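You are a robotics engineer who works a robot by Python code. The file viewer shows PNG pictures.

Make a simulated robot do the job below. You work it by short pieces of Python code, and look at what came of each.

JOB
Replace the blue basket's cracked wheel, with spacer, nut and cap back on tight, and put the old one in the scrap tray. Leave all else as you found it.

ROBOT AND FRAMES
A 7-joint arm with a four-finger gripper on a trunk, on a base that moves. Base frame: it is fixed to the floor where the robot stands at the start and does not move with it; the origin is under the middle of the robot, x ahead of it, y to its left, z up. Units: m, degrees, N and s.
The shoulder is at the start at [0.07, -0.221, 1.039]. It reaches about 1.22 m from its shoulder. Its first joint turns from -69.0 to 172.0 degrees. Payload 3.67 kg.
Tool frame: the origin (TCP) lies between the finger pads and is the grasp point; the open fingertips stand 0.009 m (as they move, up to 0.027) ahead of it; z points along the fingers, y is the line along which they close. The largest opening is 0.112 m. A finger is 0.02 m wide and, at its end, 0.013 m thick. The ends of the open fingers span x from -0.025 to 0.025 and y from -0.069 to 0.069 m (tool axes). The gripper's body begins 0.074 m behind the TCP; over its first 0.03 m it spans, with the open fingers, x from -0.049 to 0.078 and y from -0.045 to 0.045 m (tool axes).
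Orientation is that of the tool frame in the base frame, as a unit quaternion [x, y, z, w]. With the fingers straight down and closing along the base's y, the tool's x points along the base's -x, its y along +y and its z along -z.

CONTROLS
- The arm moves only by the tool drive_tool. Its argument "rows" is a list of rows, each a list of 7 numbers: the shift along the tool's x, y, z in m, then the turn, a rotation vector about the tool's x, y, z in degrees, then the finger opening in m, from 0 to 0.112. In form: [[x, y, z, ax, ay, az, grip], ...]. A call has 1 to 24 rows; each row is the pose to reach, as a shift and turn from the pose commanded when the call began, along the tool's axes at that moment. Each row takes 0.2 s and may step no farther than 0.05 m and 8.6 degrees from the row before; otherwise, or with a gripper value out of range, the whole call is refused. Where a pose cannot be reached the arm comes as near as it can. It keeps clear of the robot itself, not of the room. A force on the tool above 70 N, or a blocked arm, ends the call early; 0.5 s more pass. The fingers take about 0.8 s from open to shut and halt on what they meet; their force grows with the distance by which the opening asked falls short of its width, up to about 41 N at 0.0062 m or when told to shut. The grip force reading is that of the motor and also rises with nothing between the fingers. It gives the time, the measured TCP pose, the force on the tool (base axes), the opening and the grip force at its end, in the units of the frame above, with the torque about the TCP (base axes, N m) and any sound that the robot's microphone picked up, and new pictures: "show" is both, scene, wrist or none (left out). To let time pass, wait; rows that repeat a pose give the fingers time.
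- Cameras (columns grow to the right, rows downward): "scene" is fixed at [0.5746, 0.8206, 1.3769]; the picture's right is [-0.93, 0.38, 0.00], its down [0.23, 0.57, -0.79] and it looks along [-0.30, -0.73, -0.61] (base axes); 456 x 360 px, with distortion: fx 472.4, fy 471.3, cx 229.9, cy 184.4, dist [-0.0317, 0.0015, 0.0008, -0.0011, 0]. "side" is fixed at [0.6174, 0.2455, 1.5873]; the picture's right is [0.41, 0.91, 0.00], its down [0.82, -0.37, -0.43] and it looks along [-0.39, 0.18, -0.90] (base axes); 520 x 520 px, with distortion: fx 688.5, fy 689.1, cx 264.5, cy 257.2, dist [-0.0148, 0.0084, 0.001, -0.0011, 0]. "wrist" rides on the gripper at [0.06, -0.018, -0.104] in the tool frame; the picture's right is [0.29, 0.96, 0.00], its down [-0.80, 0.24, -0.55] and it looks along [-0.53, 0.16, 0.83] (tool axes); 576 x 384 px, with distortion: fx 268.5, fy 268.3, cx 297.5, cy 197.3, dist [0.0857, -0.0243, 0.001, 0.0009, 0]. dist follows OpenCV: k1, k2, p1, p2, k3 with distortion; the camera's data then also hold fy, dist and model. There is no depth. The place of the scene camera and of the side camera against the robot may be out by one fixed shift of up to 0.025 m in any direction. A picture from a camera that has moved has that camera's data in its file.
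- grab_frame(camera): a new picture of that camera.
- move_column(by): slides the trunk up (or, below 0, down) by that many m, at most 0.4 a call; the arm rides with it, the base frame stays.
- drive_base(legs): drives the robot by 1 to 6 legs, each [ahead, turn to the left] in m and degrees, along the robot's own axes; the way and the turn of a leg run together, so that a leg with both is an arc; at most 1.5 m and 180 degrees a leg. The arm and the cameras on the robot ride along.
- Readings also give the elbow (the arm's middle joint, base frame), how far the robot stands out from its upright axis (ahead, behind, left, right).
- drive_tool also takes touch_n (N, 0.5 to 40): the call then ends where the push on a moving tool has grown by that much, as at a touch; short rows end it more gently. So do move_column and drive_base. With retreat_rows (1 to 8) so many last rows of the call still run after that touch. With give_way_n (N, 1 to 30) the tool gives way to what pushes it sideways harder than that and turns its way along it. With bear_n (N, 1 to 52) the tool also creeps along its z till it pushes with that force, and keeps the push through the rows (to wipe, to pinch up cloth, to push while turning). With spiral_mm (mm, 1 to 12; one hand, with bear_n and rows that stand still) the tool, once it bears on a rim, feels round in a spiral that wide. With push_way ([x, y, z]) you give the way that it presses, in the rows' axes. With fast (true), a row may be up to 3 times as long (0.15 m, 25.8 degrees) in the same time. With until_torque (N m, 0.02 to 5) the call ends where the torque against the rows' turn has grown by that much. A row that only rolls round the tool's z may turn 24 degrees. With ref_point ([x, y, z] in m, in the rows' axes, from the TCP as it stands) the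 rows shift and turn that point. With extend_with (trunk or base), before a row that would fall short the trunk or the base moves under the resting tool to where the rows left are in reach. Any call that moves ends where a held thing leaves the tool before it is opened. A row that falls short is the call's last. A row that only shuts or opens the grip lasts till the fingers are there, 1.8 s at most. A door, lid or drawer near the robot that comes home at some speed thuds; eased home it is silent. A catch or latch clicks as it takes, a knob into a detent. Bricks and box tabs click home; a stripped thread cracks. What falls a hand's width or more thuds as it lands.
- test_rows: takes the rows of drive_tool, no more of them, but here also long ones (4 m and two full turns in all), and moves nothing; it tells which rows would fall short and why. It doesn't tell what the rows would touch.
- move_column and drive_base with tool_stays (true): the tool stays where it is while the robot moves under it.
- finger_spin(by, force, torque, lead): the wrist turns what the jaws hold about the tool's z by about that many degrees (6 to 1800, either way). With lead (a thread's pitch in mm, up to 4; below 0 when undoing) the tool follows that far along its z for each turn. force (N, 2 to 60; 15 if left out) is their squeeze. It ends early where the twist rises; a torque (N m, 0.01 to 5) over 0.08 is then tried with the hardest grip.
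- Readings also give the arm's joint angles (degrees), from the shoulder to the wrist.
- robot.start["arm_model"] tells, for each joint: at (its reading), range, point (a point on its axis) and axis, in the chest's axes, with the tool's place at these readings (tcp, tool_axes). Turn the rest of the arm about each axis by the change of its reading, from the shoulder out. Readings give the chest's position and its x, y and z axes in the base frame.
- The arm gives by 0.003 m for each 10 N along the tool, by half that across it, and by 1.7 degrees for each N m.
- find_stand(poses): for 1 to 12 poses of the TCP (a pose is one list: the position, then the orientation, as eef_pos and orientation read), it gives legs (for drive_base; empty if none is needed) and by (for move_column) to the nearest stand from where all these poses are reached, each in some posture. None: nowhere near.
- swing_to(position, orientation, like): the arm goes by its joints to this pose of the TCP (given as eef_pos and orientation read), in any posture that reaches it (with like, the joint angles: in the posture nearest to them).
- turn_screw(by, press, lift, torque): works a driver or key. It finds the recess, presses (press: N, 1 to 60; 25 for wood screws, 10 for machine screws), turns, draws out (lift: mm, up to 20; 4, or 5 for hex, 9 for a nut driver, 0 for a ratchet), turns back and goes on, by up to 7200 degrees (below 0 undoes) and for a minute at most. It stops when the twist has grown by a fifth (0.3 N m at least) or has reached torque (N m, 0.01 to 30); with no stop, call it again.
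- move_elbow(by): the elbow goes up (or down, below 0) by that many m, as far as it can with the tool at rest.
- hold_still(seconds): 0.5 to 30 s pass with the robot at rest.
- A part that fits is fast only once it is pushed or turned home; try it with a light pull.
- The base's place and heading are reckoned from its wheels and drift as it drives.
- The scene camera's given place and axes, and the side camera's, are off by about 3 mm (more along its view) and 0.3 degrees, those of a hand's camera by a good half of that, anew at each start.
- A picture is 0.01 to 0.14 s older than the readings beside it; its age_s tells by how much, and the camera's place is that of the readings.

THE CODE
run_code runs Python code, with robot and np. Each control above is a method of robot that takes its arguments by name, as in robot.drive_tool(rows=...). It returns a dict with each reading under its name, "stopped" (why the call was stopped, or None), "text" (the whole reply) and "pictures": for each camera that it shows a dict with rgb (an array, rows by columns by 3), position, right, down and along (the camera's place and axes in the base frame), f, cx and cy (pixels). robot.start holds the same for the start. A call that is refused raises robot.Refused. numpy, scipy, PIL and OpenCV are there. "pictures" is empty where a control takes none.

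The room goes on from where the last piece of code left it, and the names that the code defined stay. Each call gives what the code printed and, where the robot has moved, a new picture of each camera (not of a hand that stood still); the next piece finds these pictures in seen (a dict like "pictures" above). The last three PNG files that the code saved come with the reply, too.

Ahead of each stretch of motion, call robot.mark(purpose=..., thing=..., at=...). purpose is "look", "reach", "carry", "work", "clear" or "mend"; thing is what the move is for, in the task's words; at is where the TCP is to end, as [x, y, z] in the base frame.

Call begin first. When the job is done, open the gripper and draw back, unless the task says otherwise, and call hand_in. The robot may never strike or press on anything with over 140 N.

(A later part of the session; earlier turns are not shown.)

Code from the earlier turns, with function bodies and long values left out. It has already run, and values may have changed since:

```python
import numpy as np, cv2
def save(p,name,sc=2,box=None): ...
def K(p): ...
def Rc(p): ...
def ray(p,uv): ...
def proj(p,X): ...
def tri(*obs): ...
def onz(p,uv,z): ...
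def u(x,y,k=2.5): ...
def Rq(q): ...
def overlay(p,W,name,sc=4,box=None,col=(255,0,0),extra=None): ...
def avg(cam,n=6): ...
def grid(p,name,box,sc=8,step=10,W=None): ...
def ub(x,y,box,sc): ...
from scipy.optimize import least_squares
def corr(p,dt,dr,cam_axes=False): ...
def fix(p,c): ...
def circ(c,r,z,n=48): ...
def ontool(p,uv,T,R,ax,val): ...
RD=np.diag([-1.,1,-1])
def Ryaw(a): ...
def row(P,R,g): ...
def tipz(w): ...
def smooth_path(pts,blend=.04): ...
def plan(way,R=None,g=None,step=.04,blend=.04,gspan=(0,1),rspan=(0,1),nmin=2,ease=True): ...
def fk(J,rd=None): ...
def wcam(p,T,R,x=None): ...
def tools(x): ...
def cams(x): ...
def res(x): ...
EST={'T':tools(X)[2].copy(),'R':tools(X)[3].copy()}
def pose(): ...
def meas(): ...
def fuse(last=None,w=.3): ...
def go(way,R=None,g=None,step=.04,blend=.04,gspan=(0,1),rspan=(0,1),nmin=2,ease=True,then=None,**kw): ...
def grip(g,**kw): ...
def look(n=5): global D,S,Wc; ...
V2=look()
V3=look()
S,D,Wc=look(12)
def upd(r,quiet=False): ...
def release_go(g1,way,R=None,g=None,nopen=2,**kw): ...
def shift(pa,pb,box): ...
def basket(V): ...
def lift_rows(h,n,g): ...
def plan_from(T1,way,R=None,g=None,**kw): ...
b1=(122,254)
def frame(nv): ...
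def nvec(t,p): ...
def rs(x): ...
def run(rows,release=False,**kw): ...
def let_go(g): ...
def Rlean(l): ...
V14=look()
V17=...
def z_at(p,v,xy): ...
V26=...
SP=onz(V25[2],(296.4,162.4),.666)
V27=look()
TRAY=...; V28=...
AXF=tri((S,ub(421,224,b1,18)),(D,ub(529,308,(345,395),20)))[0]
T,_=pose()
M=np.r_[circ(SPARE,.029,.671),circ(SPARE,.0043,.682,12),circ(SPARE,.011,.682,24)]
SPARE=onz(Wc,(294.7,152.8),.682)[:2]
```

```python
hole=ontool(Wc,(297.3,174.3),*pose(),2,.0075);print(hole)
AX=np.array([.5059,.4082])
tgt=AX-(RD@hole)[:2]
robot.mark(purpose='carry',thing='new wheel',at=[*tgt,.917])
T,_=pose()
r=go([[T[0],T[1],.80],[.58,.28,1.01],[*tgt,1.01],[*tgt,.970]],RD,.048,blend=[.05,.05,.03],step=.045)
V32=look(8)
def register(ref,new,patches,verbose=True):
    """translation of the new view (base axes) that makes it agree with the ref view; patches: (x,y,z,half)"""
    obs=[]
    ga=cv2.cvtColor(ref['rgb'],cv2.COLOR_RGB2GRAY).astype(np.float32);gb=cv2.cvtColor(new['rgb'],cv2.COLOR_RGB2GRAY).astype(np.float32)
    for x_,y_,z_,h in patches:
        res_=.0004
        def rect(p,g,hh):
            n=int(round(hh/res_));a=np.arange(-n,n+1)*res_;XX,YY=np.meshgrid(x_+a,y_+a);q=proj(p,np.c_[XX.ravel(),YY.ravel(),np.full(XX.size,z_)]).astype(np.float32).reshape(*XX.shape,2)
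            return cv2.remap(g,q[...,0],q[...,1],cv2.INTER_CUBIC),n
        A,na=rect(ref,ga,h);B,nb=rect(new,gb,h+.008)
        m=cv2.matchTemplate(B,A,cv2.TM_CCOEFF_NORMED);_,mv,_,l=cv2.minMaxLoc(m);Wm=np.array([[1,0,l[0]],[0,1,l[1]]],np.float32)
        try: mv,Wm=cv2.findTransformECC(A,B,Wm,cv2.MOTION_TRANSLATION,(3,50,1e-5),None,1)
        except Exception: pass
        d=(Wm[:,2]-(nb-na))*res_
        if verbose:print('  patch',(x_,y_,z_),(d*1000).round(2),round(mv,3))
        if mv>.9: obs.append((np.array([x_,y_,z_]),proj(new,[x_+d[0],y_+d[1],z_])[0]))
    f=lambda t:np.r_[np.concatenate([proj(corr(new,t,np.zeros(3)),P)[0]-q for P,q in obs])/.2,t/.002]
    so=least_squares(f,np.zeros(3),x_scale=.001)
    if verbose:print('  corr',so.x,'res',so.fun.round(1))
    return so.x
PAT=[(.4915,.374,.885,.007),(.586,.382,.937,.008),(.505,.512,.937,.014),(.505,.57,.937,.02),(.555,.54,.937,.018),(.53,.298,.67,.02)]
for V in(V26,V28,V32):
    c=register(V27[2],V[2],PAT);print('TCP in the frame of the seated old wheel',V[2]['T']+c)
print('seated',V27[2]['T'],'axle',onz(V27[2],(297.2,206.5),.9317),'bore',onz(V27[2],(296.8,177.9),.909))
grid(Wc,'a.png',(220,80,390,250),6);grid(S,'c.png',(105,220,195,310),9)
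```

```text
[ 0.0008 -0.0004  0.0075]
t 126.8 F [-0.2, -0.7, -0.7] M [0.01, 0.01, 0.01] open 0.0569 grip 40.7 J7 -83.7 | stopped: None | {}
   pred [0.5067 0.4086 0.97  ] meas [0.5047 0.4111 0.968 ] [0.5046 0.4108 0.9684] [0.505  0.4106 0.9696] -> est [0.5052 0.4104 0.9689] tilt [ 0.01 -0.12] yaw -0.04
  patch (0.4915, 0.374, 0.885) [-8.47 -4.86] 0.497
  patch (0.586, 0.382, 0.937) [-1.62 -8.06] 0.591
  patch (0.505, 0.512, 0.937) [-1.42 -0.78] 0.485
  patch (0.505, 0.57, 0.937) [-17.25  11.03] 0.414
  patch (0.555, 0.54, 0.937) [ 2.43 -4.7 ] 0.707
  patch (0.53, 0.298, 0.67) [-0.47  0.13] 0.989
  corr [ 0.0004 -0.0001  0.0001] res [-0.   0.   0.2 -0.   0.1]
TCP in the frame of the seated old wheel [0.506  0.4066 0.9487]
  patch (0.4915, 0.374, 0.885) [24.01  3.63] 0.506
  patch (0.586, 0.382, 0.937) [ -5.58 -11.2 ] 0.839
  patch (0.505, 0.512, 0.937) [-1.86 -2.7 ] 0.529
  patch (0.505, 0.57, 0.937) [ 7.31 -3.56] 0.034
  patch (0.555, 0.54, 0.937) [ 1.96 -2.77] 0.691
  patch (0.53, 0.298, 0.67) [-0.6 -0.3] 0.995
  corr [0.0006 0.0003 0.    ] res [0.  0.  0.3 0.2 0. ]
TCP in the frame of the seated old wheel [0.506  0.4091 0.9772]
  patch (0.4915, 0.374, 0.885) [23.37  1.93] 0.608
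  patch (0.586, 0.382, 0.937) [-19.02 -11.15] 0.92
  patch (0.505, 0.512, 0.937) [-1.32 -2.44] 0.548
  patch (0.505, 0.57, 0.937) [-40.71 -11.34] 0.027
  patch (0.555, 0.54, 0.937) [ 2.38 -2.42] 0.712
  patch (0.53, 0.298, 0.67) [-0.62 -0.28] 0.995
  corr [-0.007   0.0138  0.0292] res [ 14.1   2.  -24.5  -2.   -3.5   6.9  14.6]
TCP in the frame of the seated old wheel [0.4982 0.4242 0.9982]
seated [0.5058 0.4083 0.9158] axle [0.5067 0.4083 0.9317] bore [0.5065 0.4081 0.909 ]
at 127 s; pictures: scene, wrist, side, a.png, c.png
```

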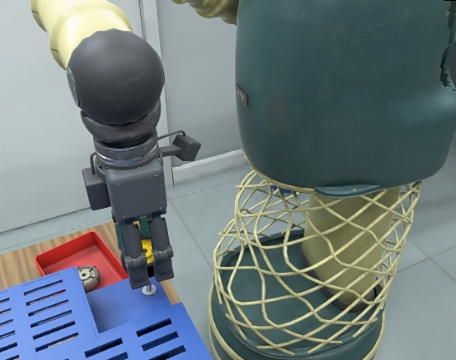

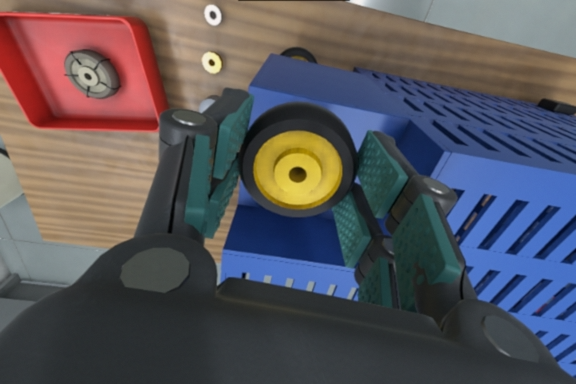

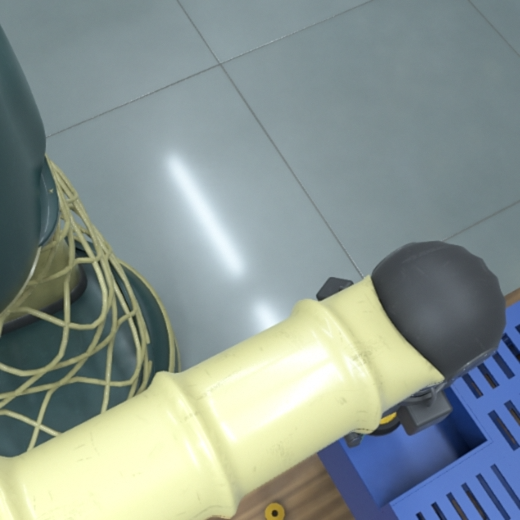

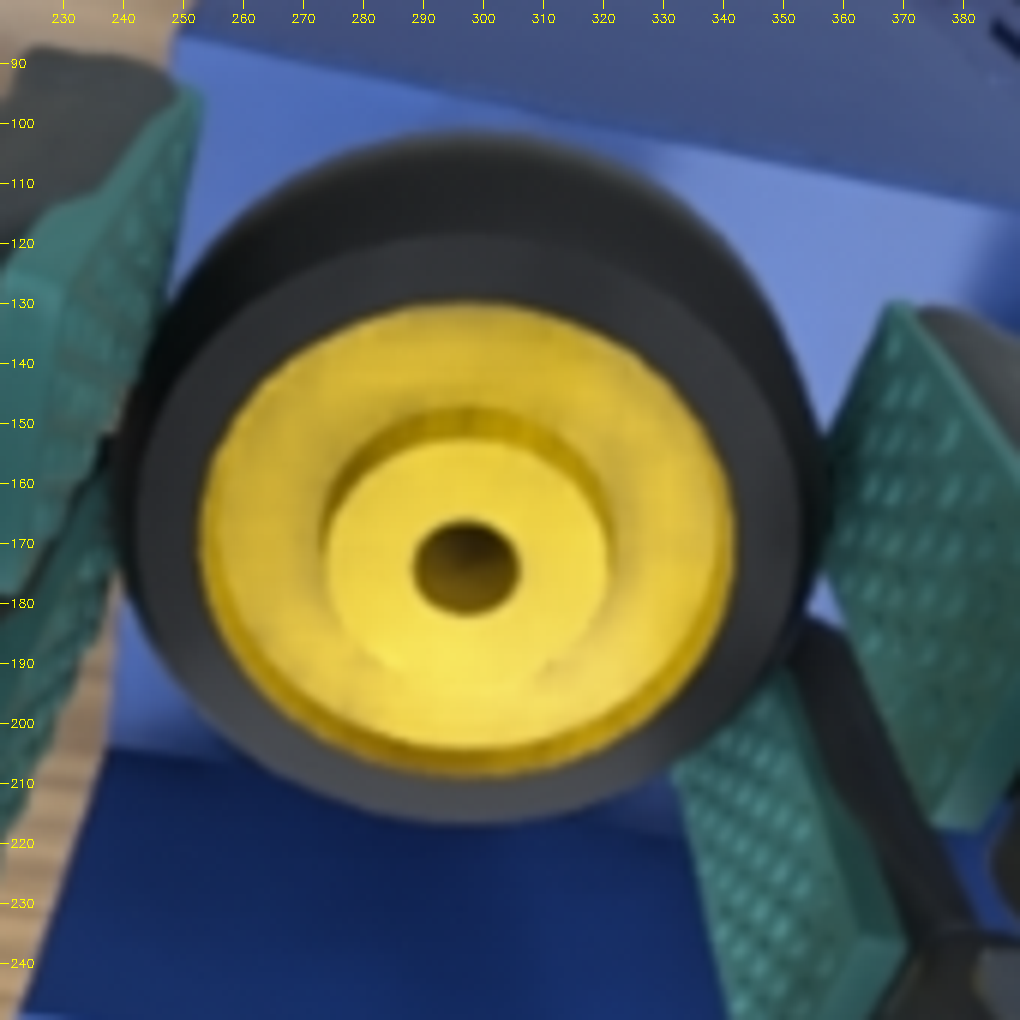

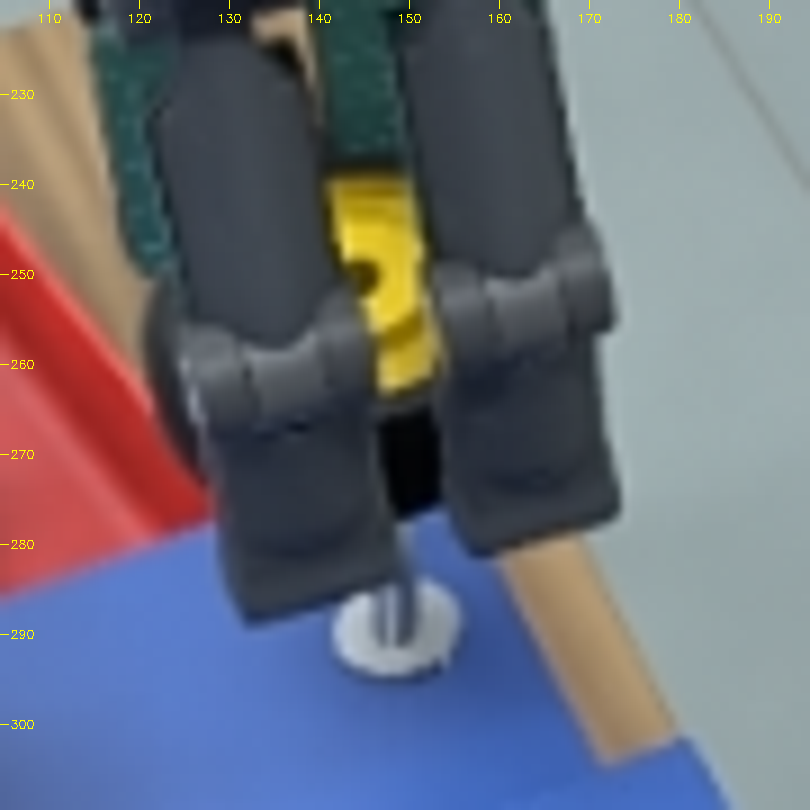

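```python
ref=V26[2]
PAT=[(*onz(ref,(251,95),.885),.005),(*onz(ref,(225,274),.937),.006),(*onz(ref,(512,222),.937),.014),(*onz(ref,(543,240),.937),.014),(*onz(ref,(520,275),.937),.014),(*onz(ref,(505,181),.937),.008),(.53,.298,.67,.02),(.4787,.294,.666,.014)]
print(np.array(PAT))
for V in(V28,V32):
    c=register(ref,V[2],PAT[1:5]+PAT[6:]);print('TCP',V[2]['T']+c)
overlay(ref,np.array(PAT)[:,:3],'a.png',2);overlay(Wc,np.array(PAT)[:,:3],'b.png',2)
```

```text
[[0.4915 0.3739 0.885  0.005 ]
 [0.5878 0.3841 0.937  0.006 ]
 [0.5023 0.5223 0.937  0.014 ]
 [0.5081 0.5458 0.937  0.014 ]
 [0.5349 0.5542 0.937  0.014 ]
 [0.4825 0.5022 0.937  0.008 ]
 [0.53   0.298  0.67   0.02  ]
 [0.4787 0.294  0.666  0.014 ]]
  patch (np.float64(0.587798861618637), np.float64(0.3841253441087381), np.float64(0.937)) [ 5.54 -0.69] 0.697
  patch (np.float64(0.502342596256238), np.float64(0.5223420430903483), np.float64(0.937)) [-0.83 -1.6 ] 0.851
  patch (np.float64(0.5080765230880057), np.float64(0.5458054503837976), np.float64(0.937)) [-0.92 -1.2 ] 0.61
  patch (np.float64(0.5349117267401478), np.float64(0.554190349681958), np.float64(0.937)) [-1.11 -0.83] 0.799
  patch (0.53, 0.298, 0.67) [-0.21 -0.44] 0.985
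  patch (0.4787, 0.294, 0.666) [-0.27 -0.55] 0.997
  corr [ 0.0003  0.0004 -0.0003] res [-0.2 -0.1  0.2  0.1  0.1  0.2 -0.2]
TCP [0.5057 0.4093 0.9768]
  patch (np.float64(0.587798861618637), np.float64(0.3841253441087381), np.float64(0.937)) [ 0.05 -0.62] 0.674
  patch (np.float64(0.502342596256238), np.float64(0.5223420430903483), np.float64(0.937)) [-0.26 -1.19] 0.81
  patch (np.float64(0.5080765230880057), np.float64(0.5458054503837976), np.float64(0.937)) [-0.18 -0.41] 0.814
  patch (np.float64(0.5349117267401478), np.float64(0.554190349681958), np.float64(0.937)) [-0.58 -0.59] 0.982
  patch (0.53, 0.298, 0.67) [-0.22 -0.41] 0.986
  patch (0.4787, 0.294, 0.666) [-0.03 -0.33] 0.989
  corr [0.0003 0.0003 0.0002] res [-0.6  0.8  0.7 -0.2  0.5 -1.2  0.1  0.1  0.1]
TCP [0.5055 0.4107 0.9692]
at 127 s; pictures: a.png, b.png
```

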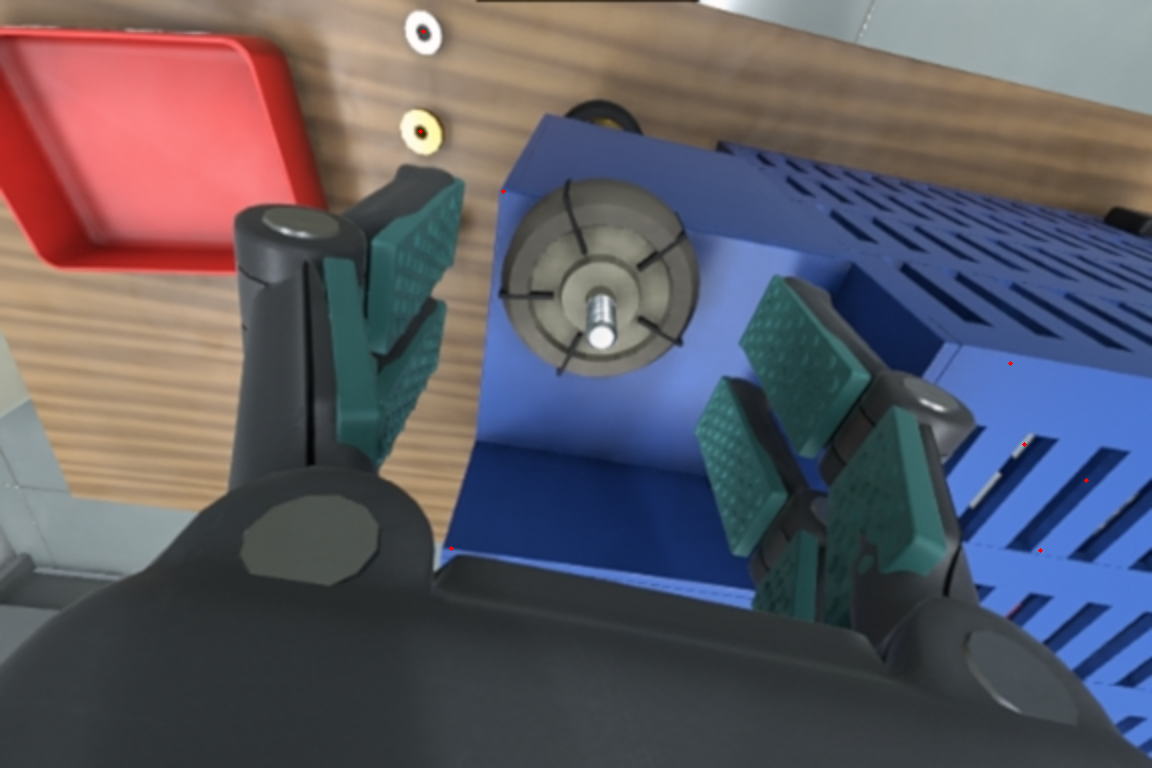

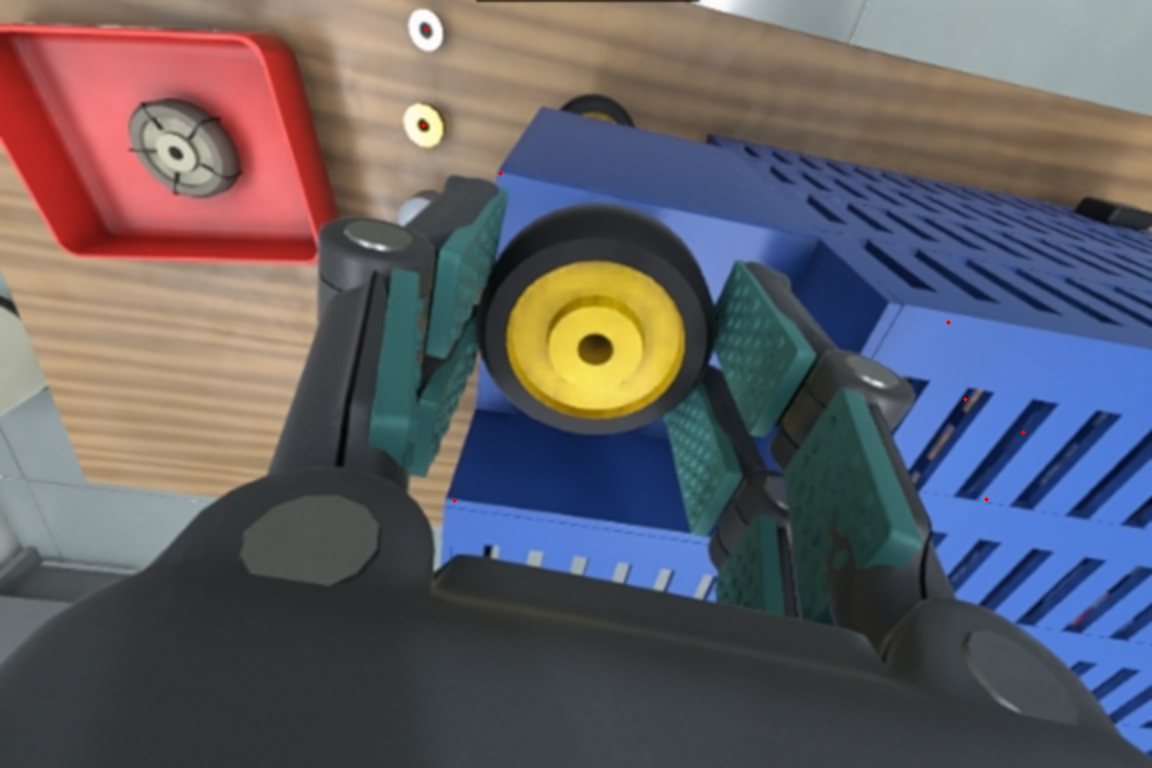

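```python
PT=[PAT[4]]+PAT[6:]
EST['T']=V32[2]['T']+c
tgt=np.array([.5068,.4086])
r=go([*tgt,.9645],RD,.048,nmin=2,ease=False)
V33=look(6);c=register(ref,Wc,PT,False);EST['T']=Wc['T']+c;print('TCP',EST['T'])
if np.linalg.norm(EST['T'][:2]-tgt)<.0009:
    r=go([[*tgt,.9615],[*tgt,.912]],RD,.048,step=.004,ease=False,blend=.001,touch_n=4)
    V34=look();basket(V34);grid(Wc,'a.png',(220,80,390,250),6);grid(S,'c.png',(105,220,195,310),9)
```

```text
t 127.5 F [0.6, -0.1, -0.3] M [0.01, 0.01, 0.0] open 0.0569 grip 40.1 J7 -83.6 | stopped: None | {}
   pred [0.5068 0.4086 0.9645] meas [0.5067 0.4082 0.964 ] [0.5079 0.4066 0.9652] [0.5068 0.4077 0.9648] -> est [0.507  0.4081 0.9646] tilt [-0.   -0.08] yaw -0.04
TCP [0.5069 0.4079 0.9661]
t 129.4 F [-0.9, 0.3, 1.7] M [-0.03, 0.02, -0.03] open 0.0569 grip 40.4 J7 -83.1 | stopped: stopped in row 7: the force on the tool changed by as much as was asked; the commanded pose now lies on the row's line, as far along as the tool got | {}
   pred None meas [0.5057 0.4089 0.945 ] [0.5067 0.4094 0.9439] [0.5056 0.4089 0.9457] -> est [0.506  0.4091 0.9449] tilt [ 0.04 -0.17] yaw -0.05
basket at [0.5077 0.5207] moved [ 0.0039 -0.0037] 0.983
basket at [0.6167 0.4529] moved [ 0.005  -0.0021] 0.979
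at 129 s; pictures: scene, wrist, side, a.png, c.png
```

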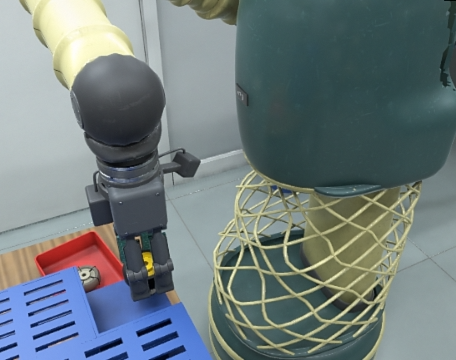

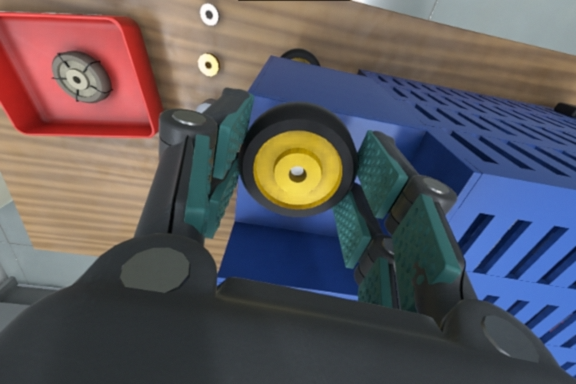

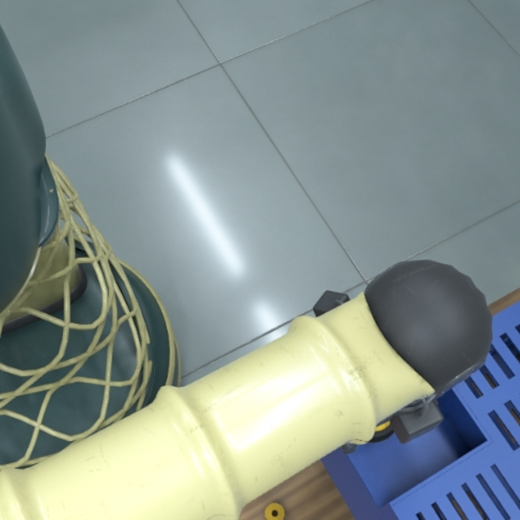

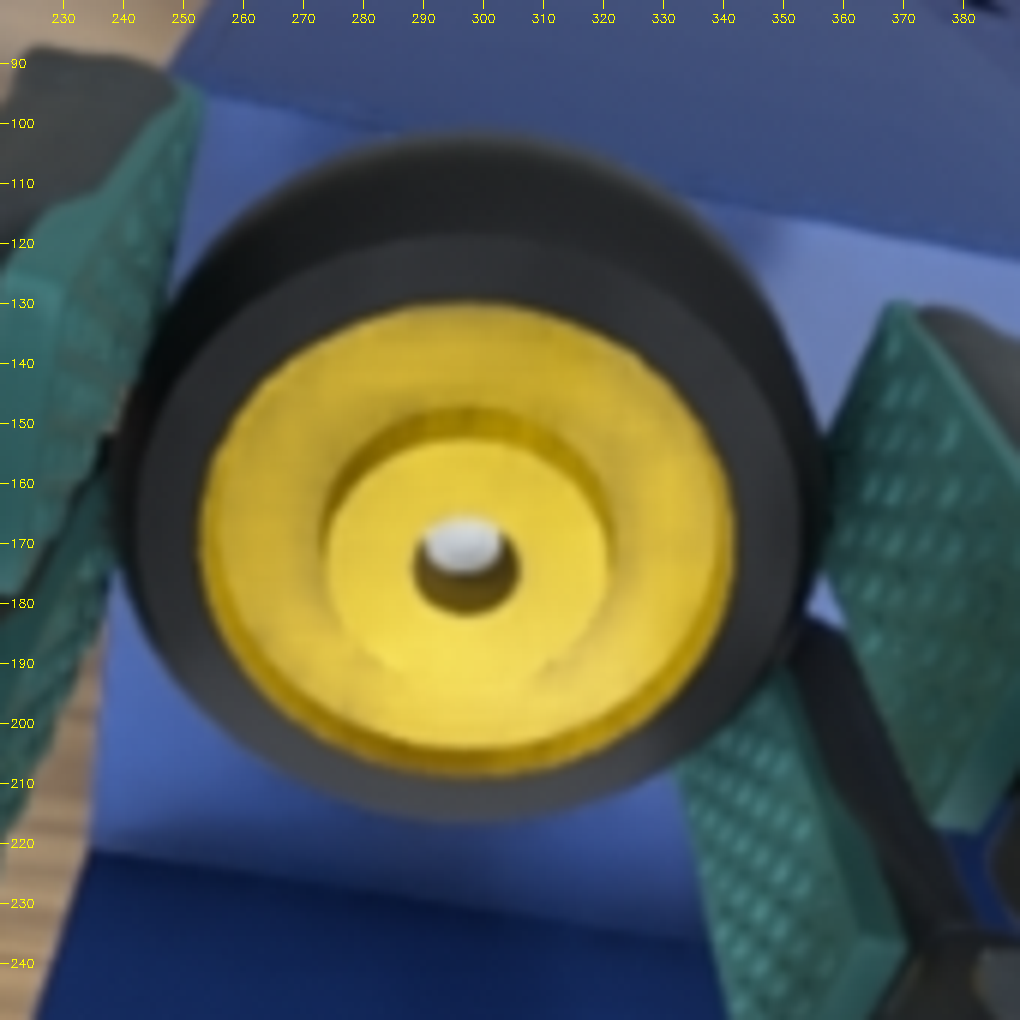

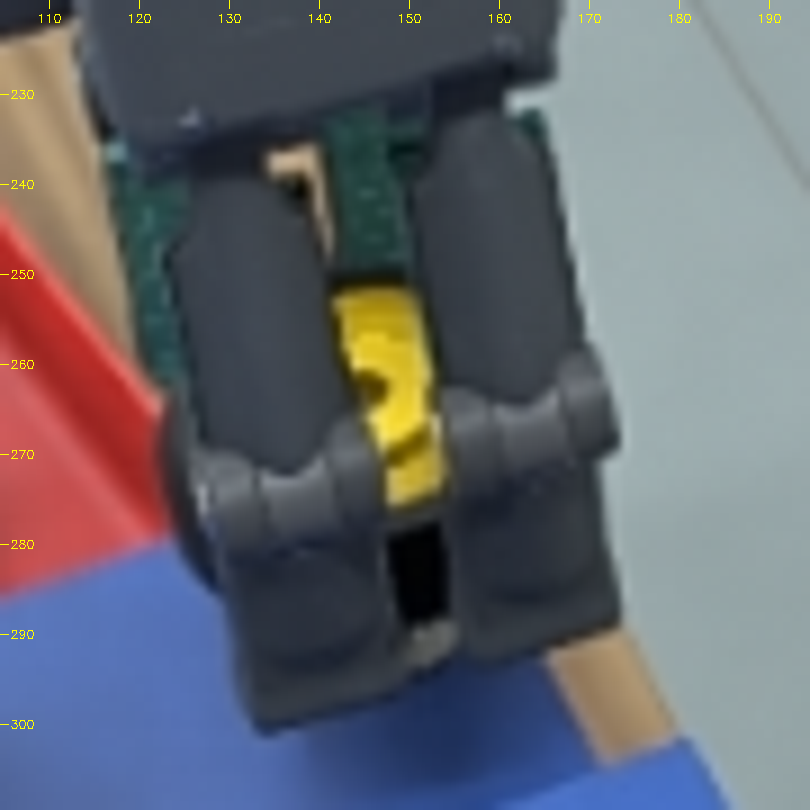

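```python
T,R=pose();ax=onz(Wc,(296.7,169.3),.9317);off=ax[:2]-(T+R@hole)[:2];print(off)
t2=T[:2]+np.clip(off,-.0006,.0006)
r=go([[*t2,T[2]-.001],[*t2,.911]],RD,.048,step=.004,ease=False,blend=.0005,touch_n=8,give_way_n=3)
V35=look();basket(V35);grid(Wc,'a.png',(220,80,390,250),6);grid(S,'c.png',(105,230,195,320),9)
```

```text
[ 0.0004 -0.0002]
t 130.4 F [0.7, 1.0, 1.3] M [0.06, 0.0, -0.02] open 0.0569 grip 40.8 J7 -83.1 | stopped: stopped in row 3: the force on the tool changed by as much as was asked; the commanded pose now lies on the row's line, as far along as the tool got | {}
   pred None meas [0.506  0.4089 0.945 ] [0.5068 0.4094 0.9439] [0.505  0.4093 0.9457] -> est [0.506  0.4092 0.9449] tilt [ 0.01 -0.12] yaw -0.04
basket at [0.5077 0.5207] moved [ 0.0039 -0.0037] 0.983
basket at [0.6167 0.4529] moved [ 0.005  -0.0021] 0.979
at 130 s; pictures: scene, wrist, side, a.png, c.png
```

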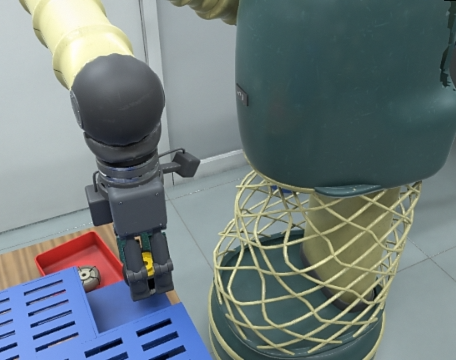

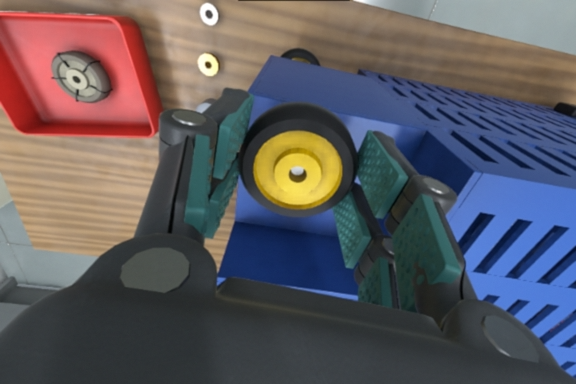

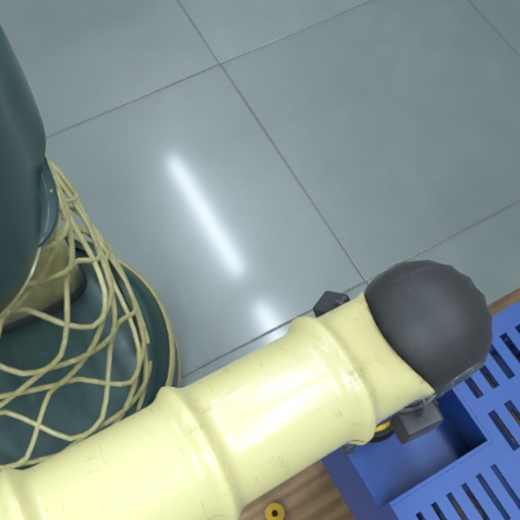

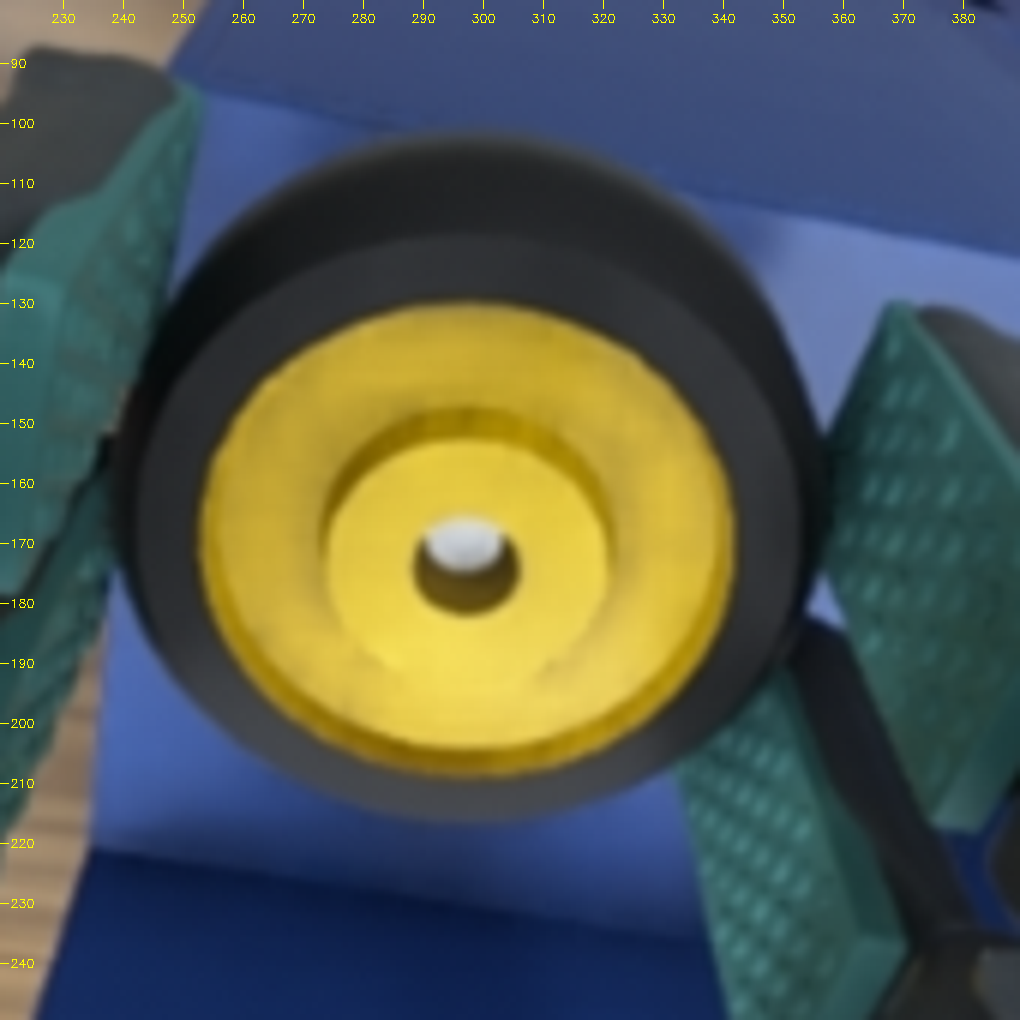

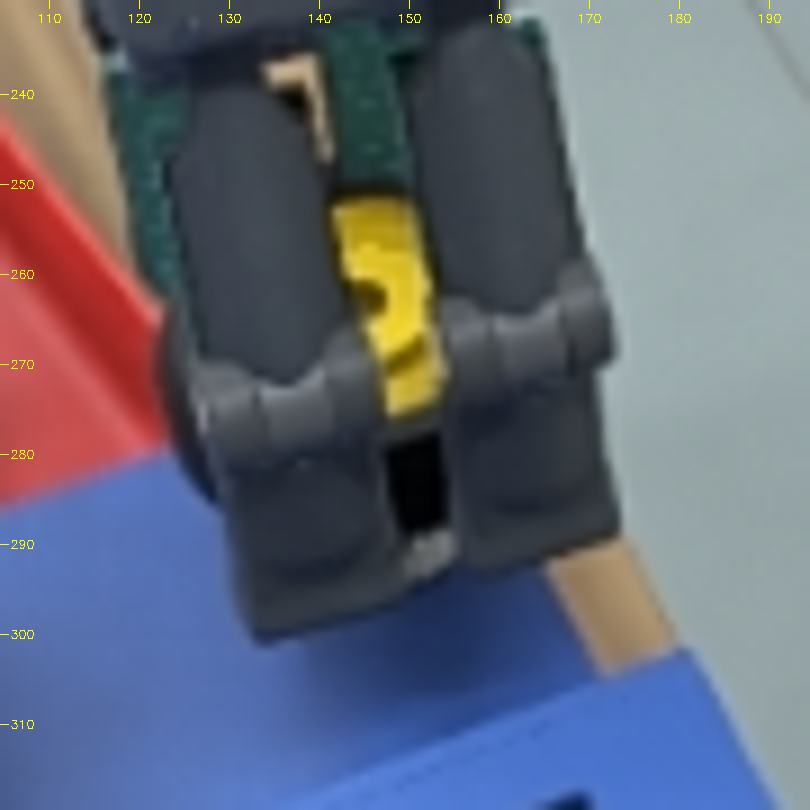

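```python
robot.mark(purpose='work',thing='new wheel',at=[*tgt,.917])
r=run([[0,0,0,0,0,0,.048]]*3,bear_n=8,spiral_mm=1.5)
print(r['text'][:400])
V36=look();basket(V36);grid(Wc,'a.png',(220,80,390,250),6);grid(S,'c.png',(105,230,195,320),9)
```

```text
t 135.9 F [0.1, -0.2, 0.7] M [-0.01, 0.01, -0.03] open 0.0569 grip 40.0 J7 -82.5 | stopped: stopped in row 3: it sank and bears again, or is held from two sides; the commanded pose is now the measured one | {'mean force': [-0.23, 0.3, 3.89], 'the tool went since the first touch': [-0.0002, 0.0, -0.0279]}
   pred None meas [0.5068 0.4085 0.9167] [0.5069 0.4096 0.9161] [0.506  0.4088 0.918 ] -> est [0.5066 0.409  0.9169] tilt [-0.04 -0.53] yaw -0.08
time_s: 135.9
eef_pos: [0.5068, 0.4085, 0.9167]
orientation: [0.0, 1.0, -0.005, 0.0]
ft_force: [0.1, -0.2, 0.7]
mean force: [-0.23, 0.3, 3.89]
ft_torque: [-0.01, 0.01, -0.03]
opening: 0.0569
grasp_force: 40.0
joint angles: [111.6, -13.6, 82.6, 87.3, 112.0, 79.6, -82.5]
elbow: [0.535, -0.065, 1.2179]
joints allow a turn about the tool's z of: [130.0, -90.0]
the tool went since the first touch: [-0.
basket at [0.5077 0.5207] moved [ 0.004  -0.0037] 0.983
basket at [0.6167 0.4529] moved [ 0.005  -0.0021] 0.979
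at 136 s; pictures: scene, wrist, side, a.png, c.png
```

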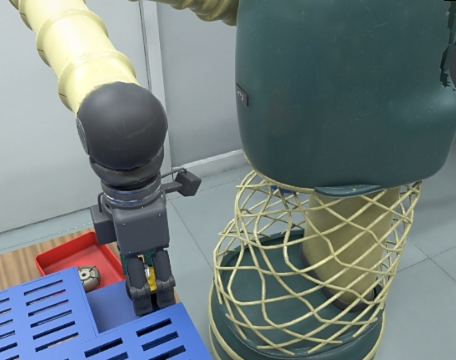

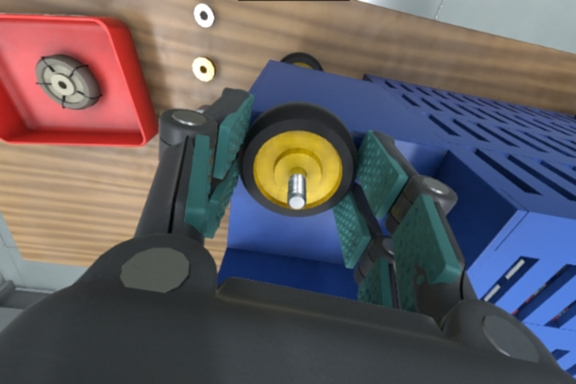

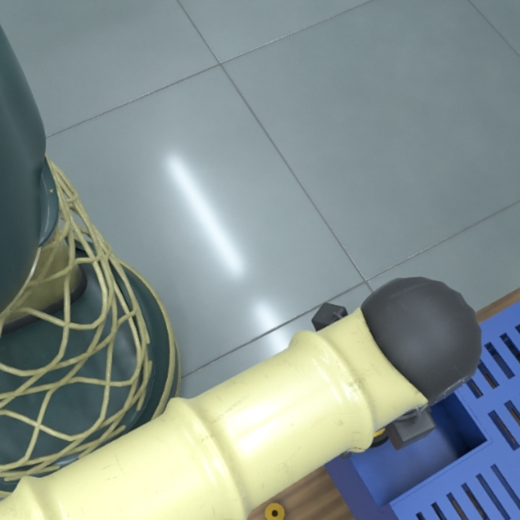

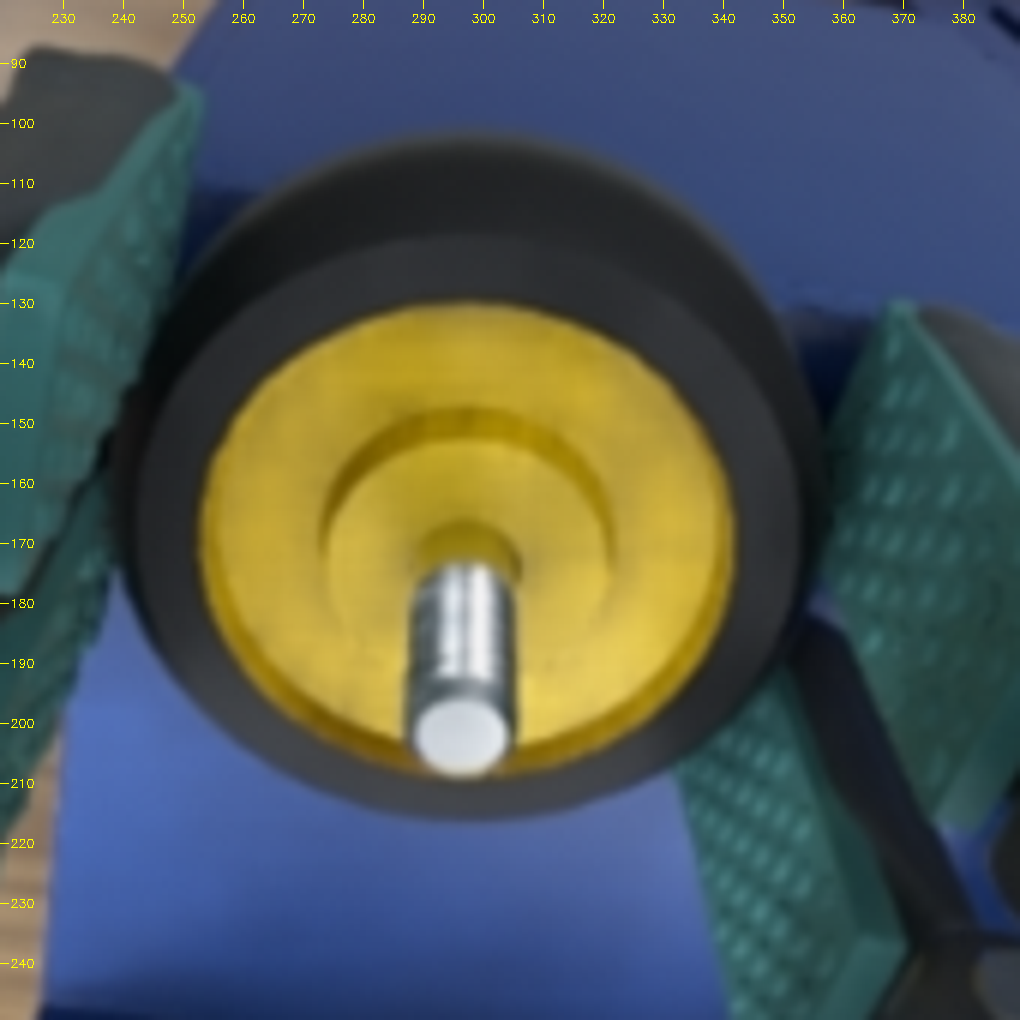

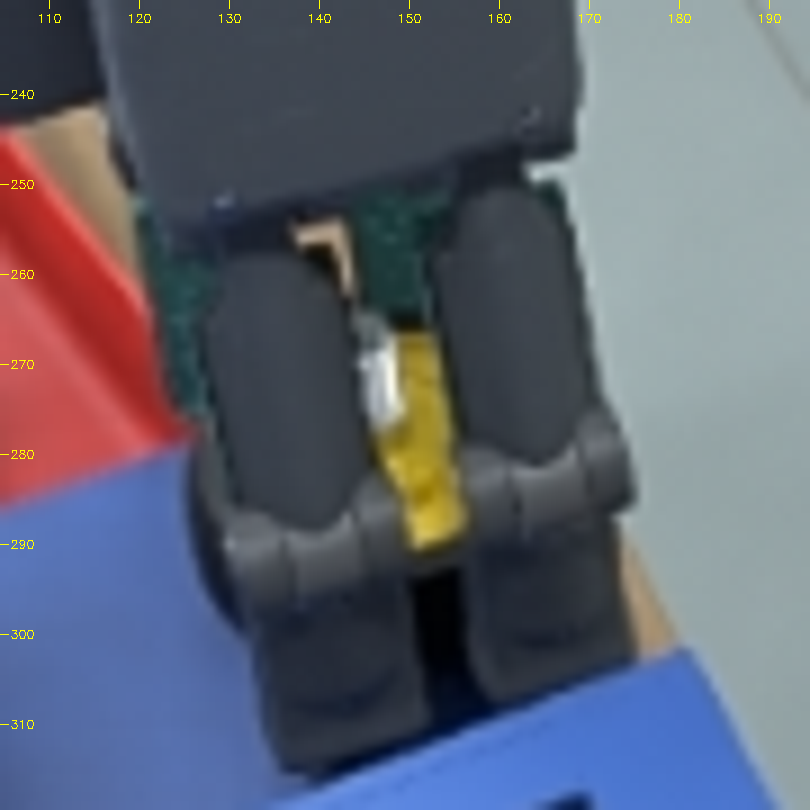

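```python
robot.mark(purpose='clear',thing='new wheel',at=[*tgt,.98])
r=let_go(.070)
robot.mark(purpose='reach',thing='spacer',at=[SP[0],SP[1],.688])
T,_=pose()
r=go([[T[0],T[1],.995],[SP[0],SP[1],.995],[SP[0],SP[1],.70]],RD,.032,blend=[.025,.05],step=.045,gspan=(.25,.7))
V37=look(8);M=np.r_[circ(SP,.01,.666,24),circ(SP,.0043,.666,12)];grid(Wc,'a.png',(240,90,370,220),7,W=M)
grid(S,'b.png',(122,254,174,308),14,5);grid(D,'c.png',(333,382,401,450),11,5)
```

```text
t 136.4 F [0.4, -1.3, 0.3] M [0.01, -0.03, -0.02] open 0.0701 grip 0.0 J7 -82.6 | stopped: None | {'mean force': [-0.07, -0.12, 0.15]}
   pred [0.5066 0.409  0.9169] meas [0.5069 0.4085 0.9165] [0.507  0.4096 0.916 ] [0.5061 0.4088 0.918 ] -> est [0.5066 0.409  0.9169] tilt [-0.04 -0.53] yaw -0.06
t 139.4 F [-1.0, 0.7, 0.2] M [-0.03, 0.03, -0.03] open 0.0316 grip 0.0 J7 -72.2 | stopped: None | {}
   pred [0.4787 0.2939 0.7   ] meas [0.479  0.2948 0.7011] [0.4798 0.2957 0.6996] [0.4794 0.2965 0.7004] -> est [0.4793 0.2953 0.7003] tilt [0.2  0.17] yaw -0.03
at 139 s; pictures: scene, wrist, side, a.png, b.png, c.png
```

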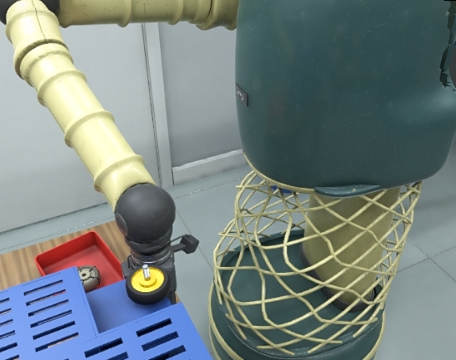

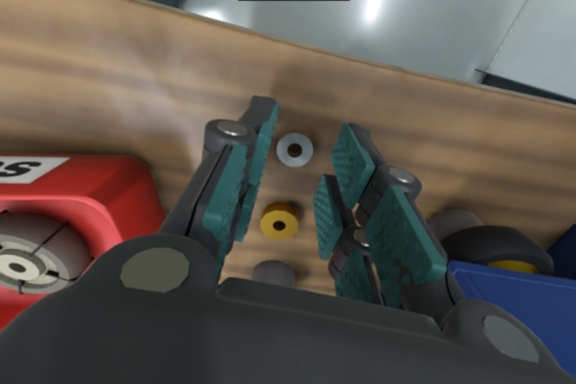

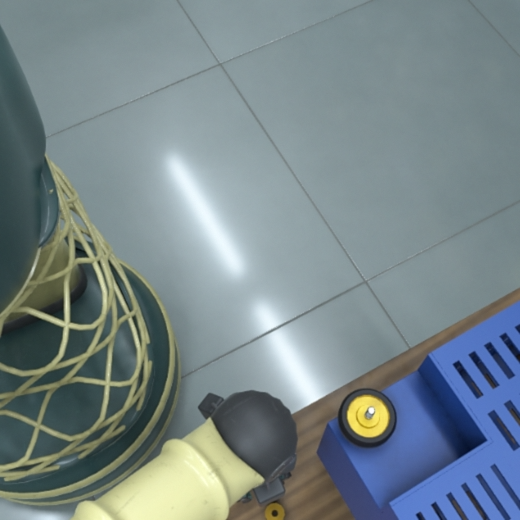

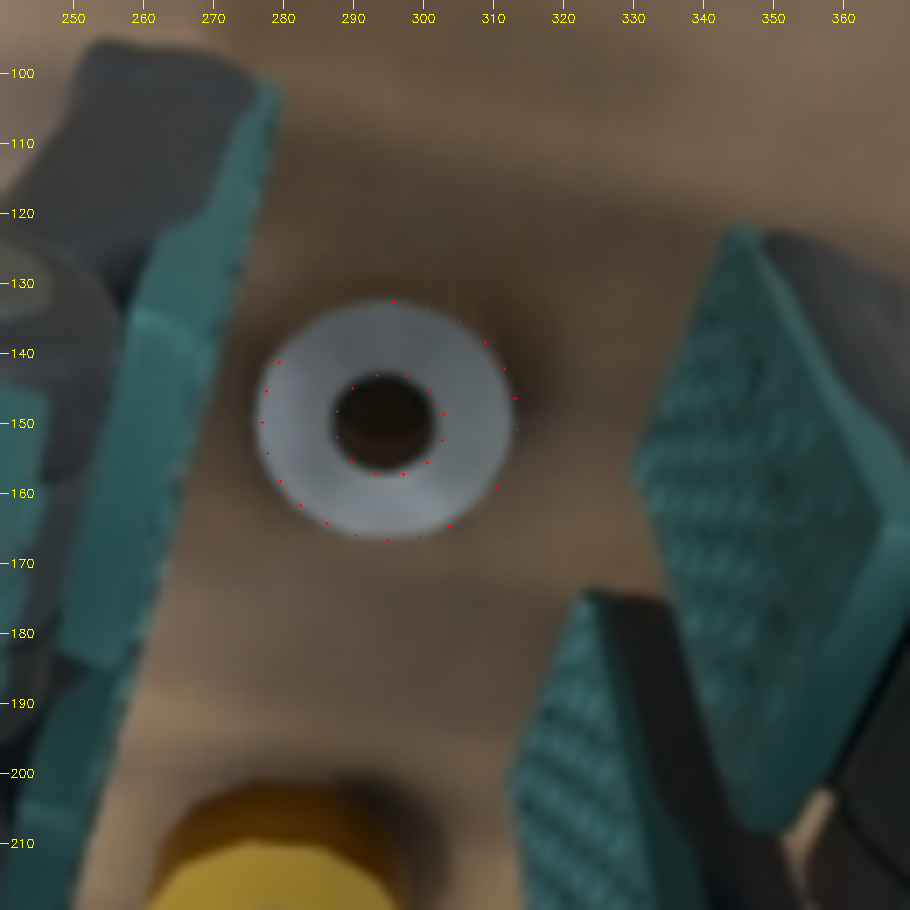

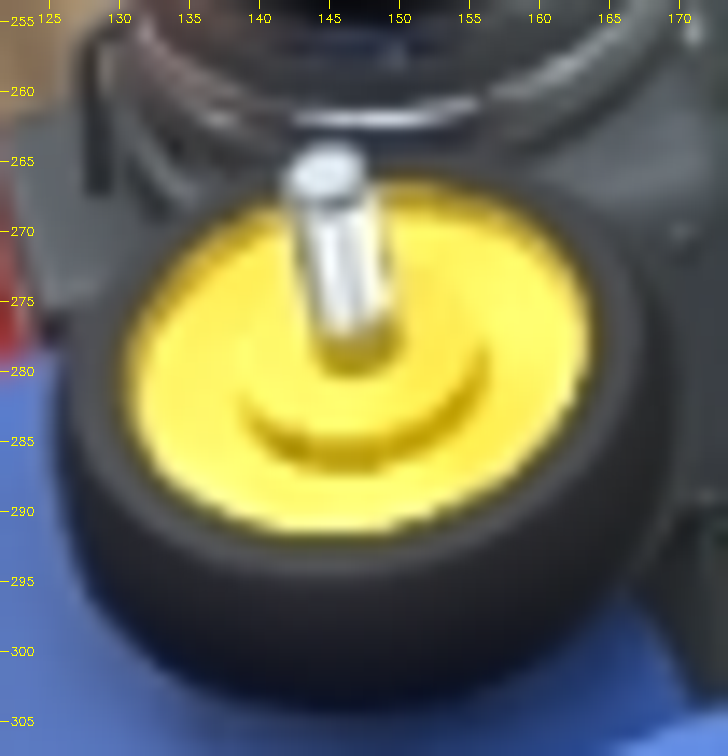

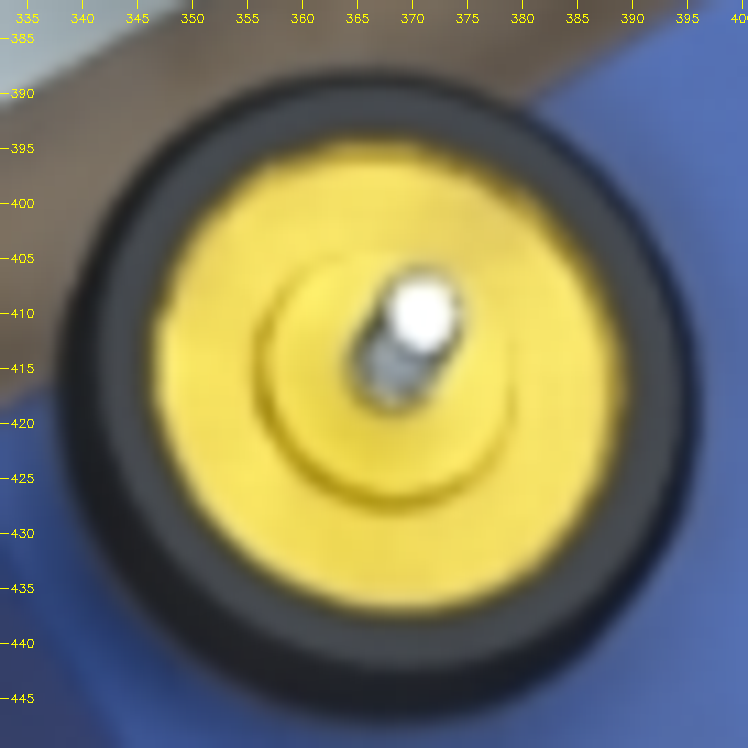

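```python
SP=onz(Wc,(294.4,149.9),.666);print(SP)
r=go([SP[0],SP[1],.688],RD,.028,step=.008,then=.012)
V38=look();grid(Wc,'a.png',(240,90,370,220),6)
if .014<r['opening']<.0195:
    AX=np.array([.5059,.4082]);tgt=AX+[.0003,.0002]
    robot.mark(purpose='carry',thing='spacer',at=[*tgt,.937])
    T,_=pose()
    r=go([[T[0],T[1],.995],[*tgt,.995],[*tgt,.967]],RD,.012,blend=[.06,.02],step=.045)
    V39=look(8);c=register(ref,Wc,PT[:2]);print('TCP',Wc['T']+c)
    grid(Wc,'b.png',(260,110,340,190),12,W=np.r_[circ(AX,.0032,.9317,12),circ(AX,.004,.914,12),circ(AX,.011,.909,24),circ(AX,.0212,.908,36)]);grid(S,'c.png',(110,230,190,310),10)
```

```text
[0.4786 0.2934 0.666 ]
t 141.0 F [0.0, -0.2, 0.2] M [-0.02, -0.01, 0.0] open 0.0161 grip 20.5 J7 -72.1 | stopped: None | {}
   pred [0.4786 0.2934 0.688 ] meas [0.4774 0.2921 0.6876] [0.4779 0.2935 0.6864] [0.477  0.2941 0.6871] -> est [0.478  0.2933 0.6875] tilt [-0.08 -0.17] yaw 0.01
t 143.8 F [-0.4, 0.2, 0.5] M [0.0, 0.02, 0.0] open 0.0161 grip 18.8 J7 -83.3 | stopped: None | {}
   pred [0.5062 0.4084 0.967 ] meas [0.5063 0.4052 0.9661] [0.5067 0.4052 0.9661] [0.5059 0.4056 0.967 ] -> est [0.5063 0.406  0.9665] tilt [-0.02  0.1 ] yaw -0.02
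  patch (np.float64(0.5349117267401478), np.float64(0.554190349681958), np.float64(0.937)) [-0.87  1.14] 0.878
  patch (0.53, 0.298, 0.67) [-0.51  0.8 ] 0.986
  corr [ 0.0005 -0.0007  0.0003] res [-0.1  0.   0.2 -0.4  0.1]
TCP [0.5067 0.4052 0.9668]
at 144 s; pictures: scene, wrist, side, a.png, b.png, c.png
```

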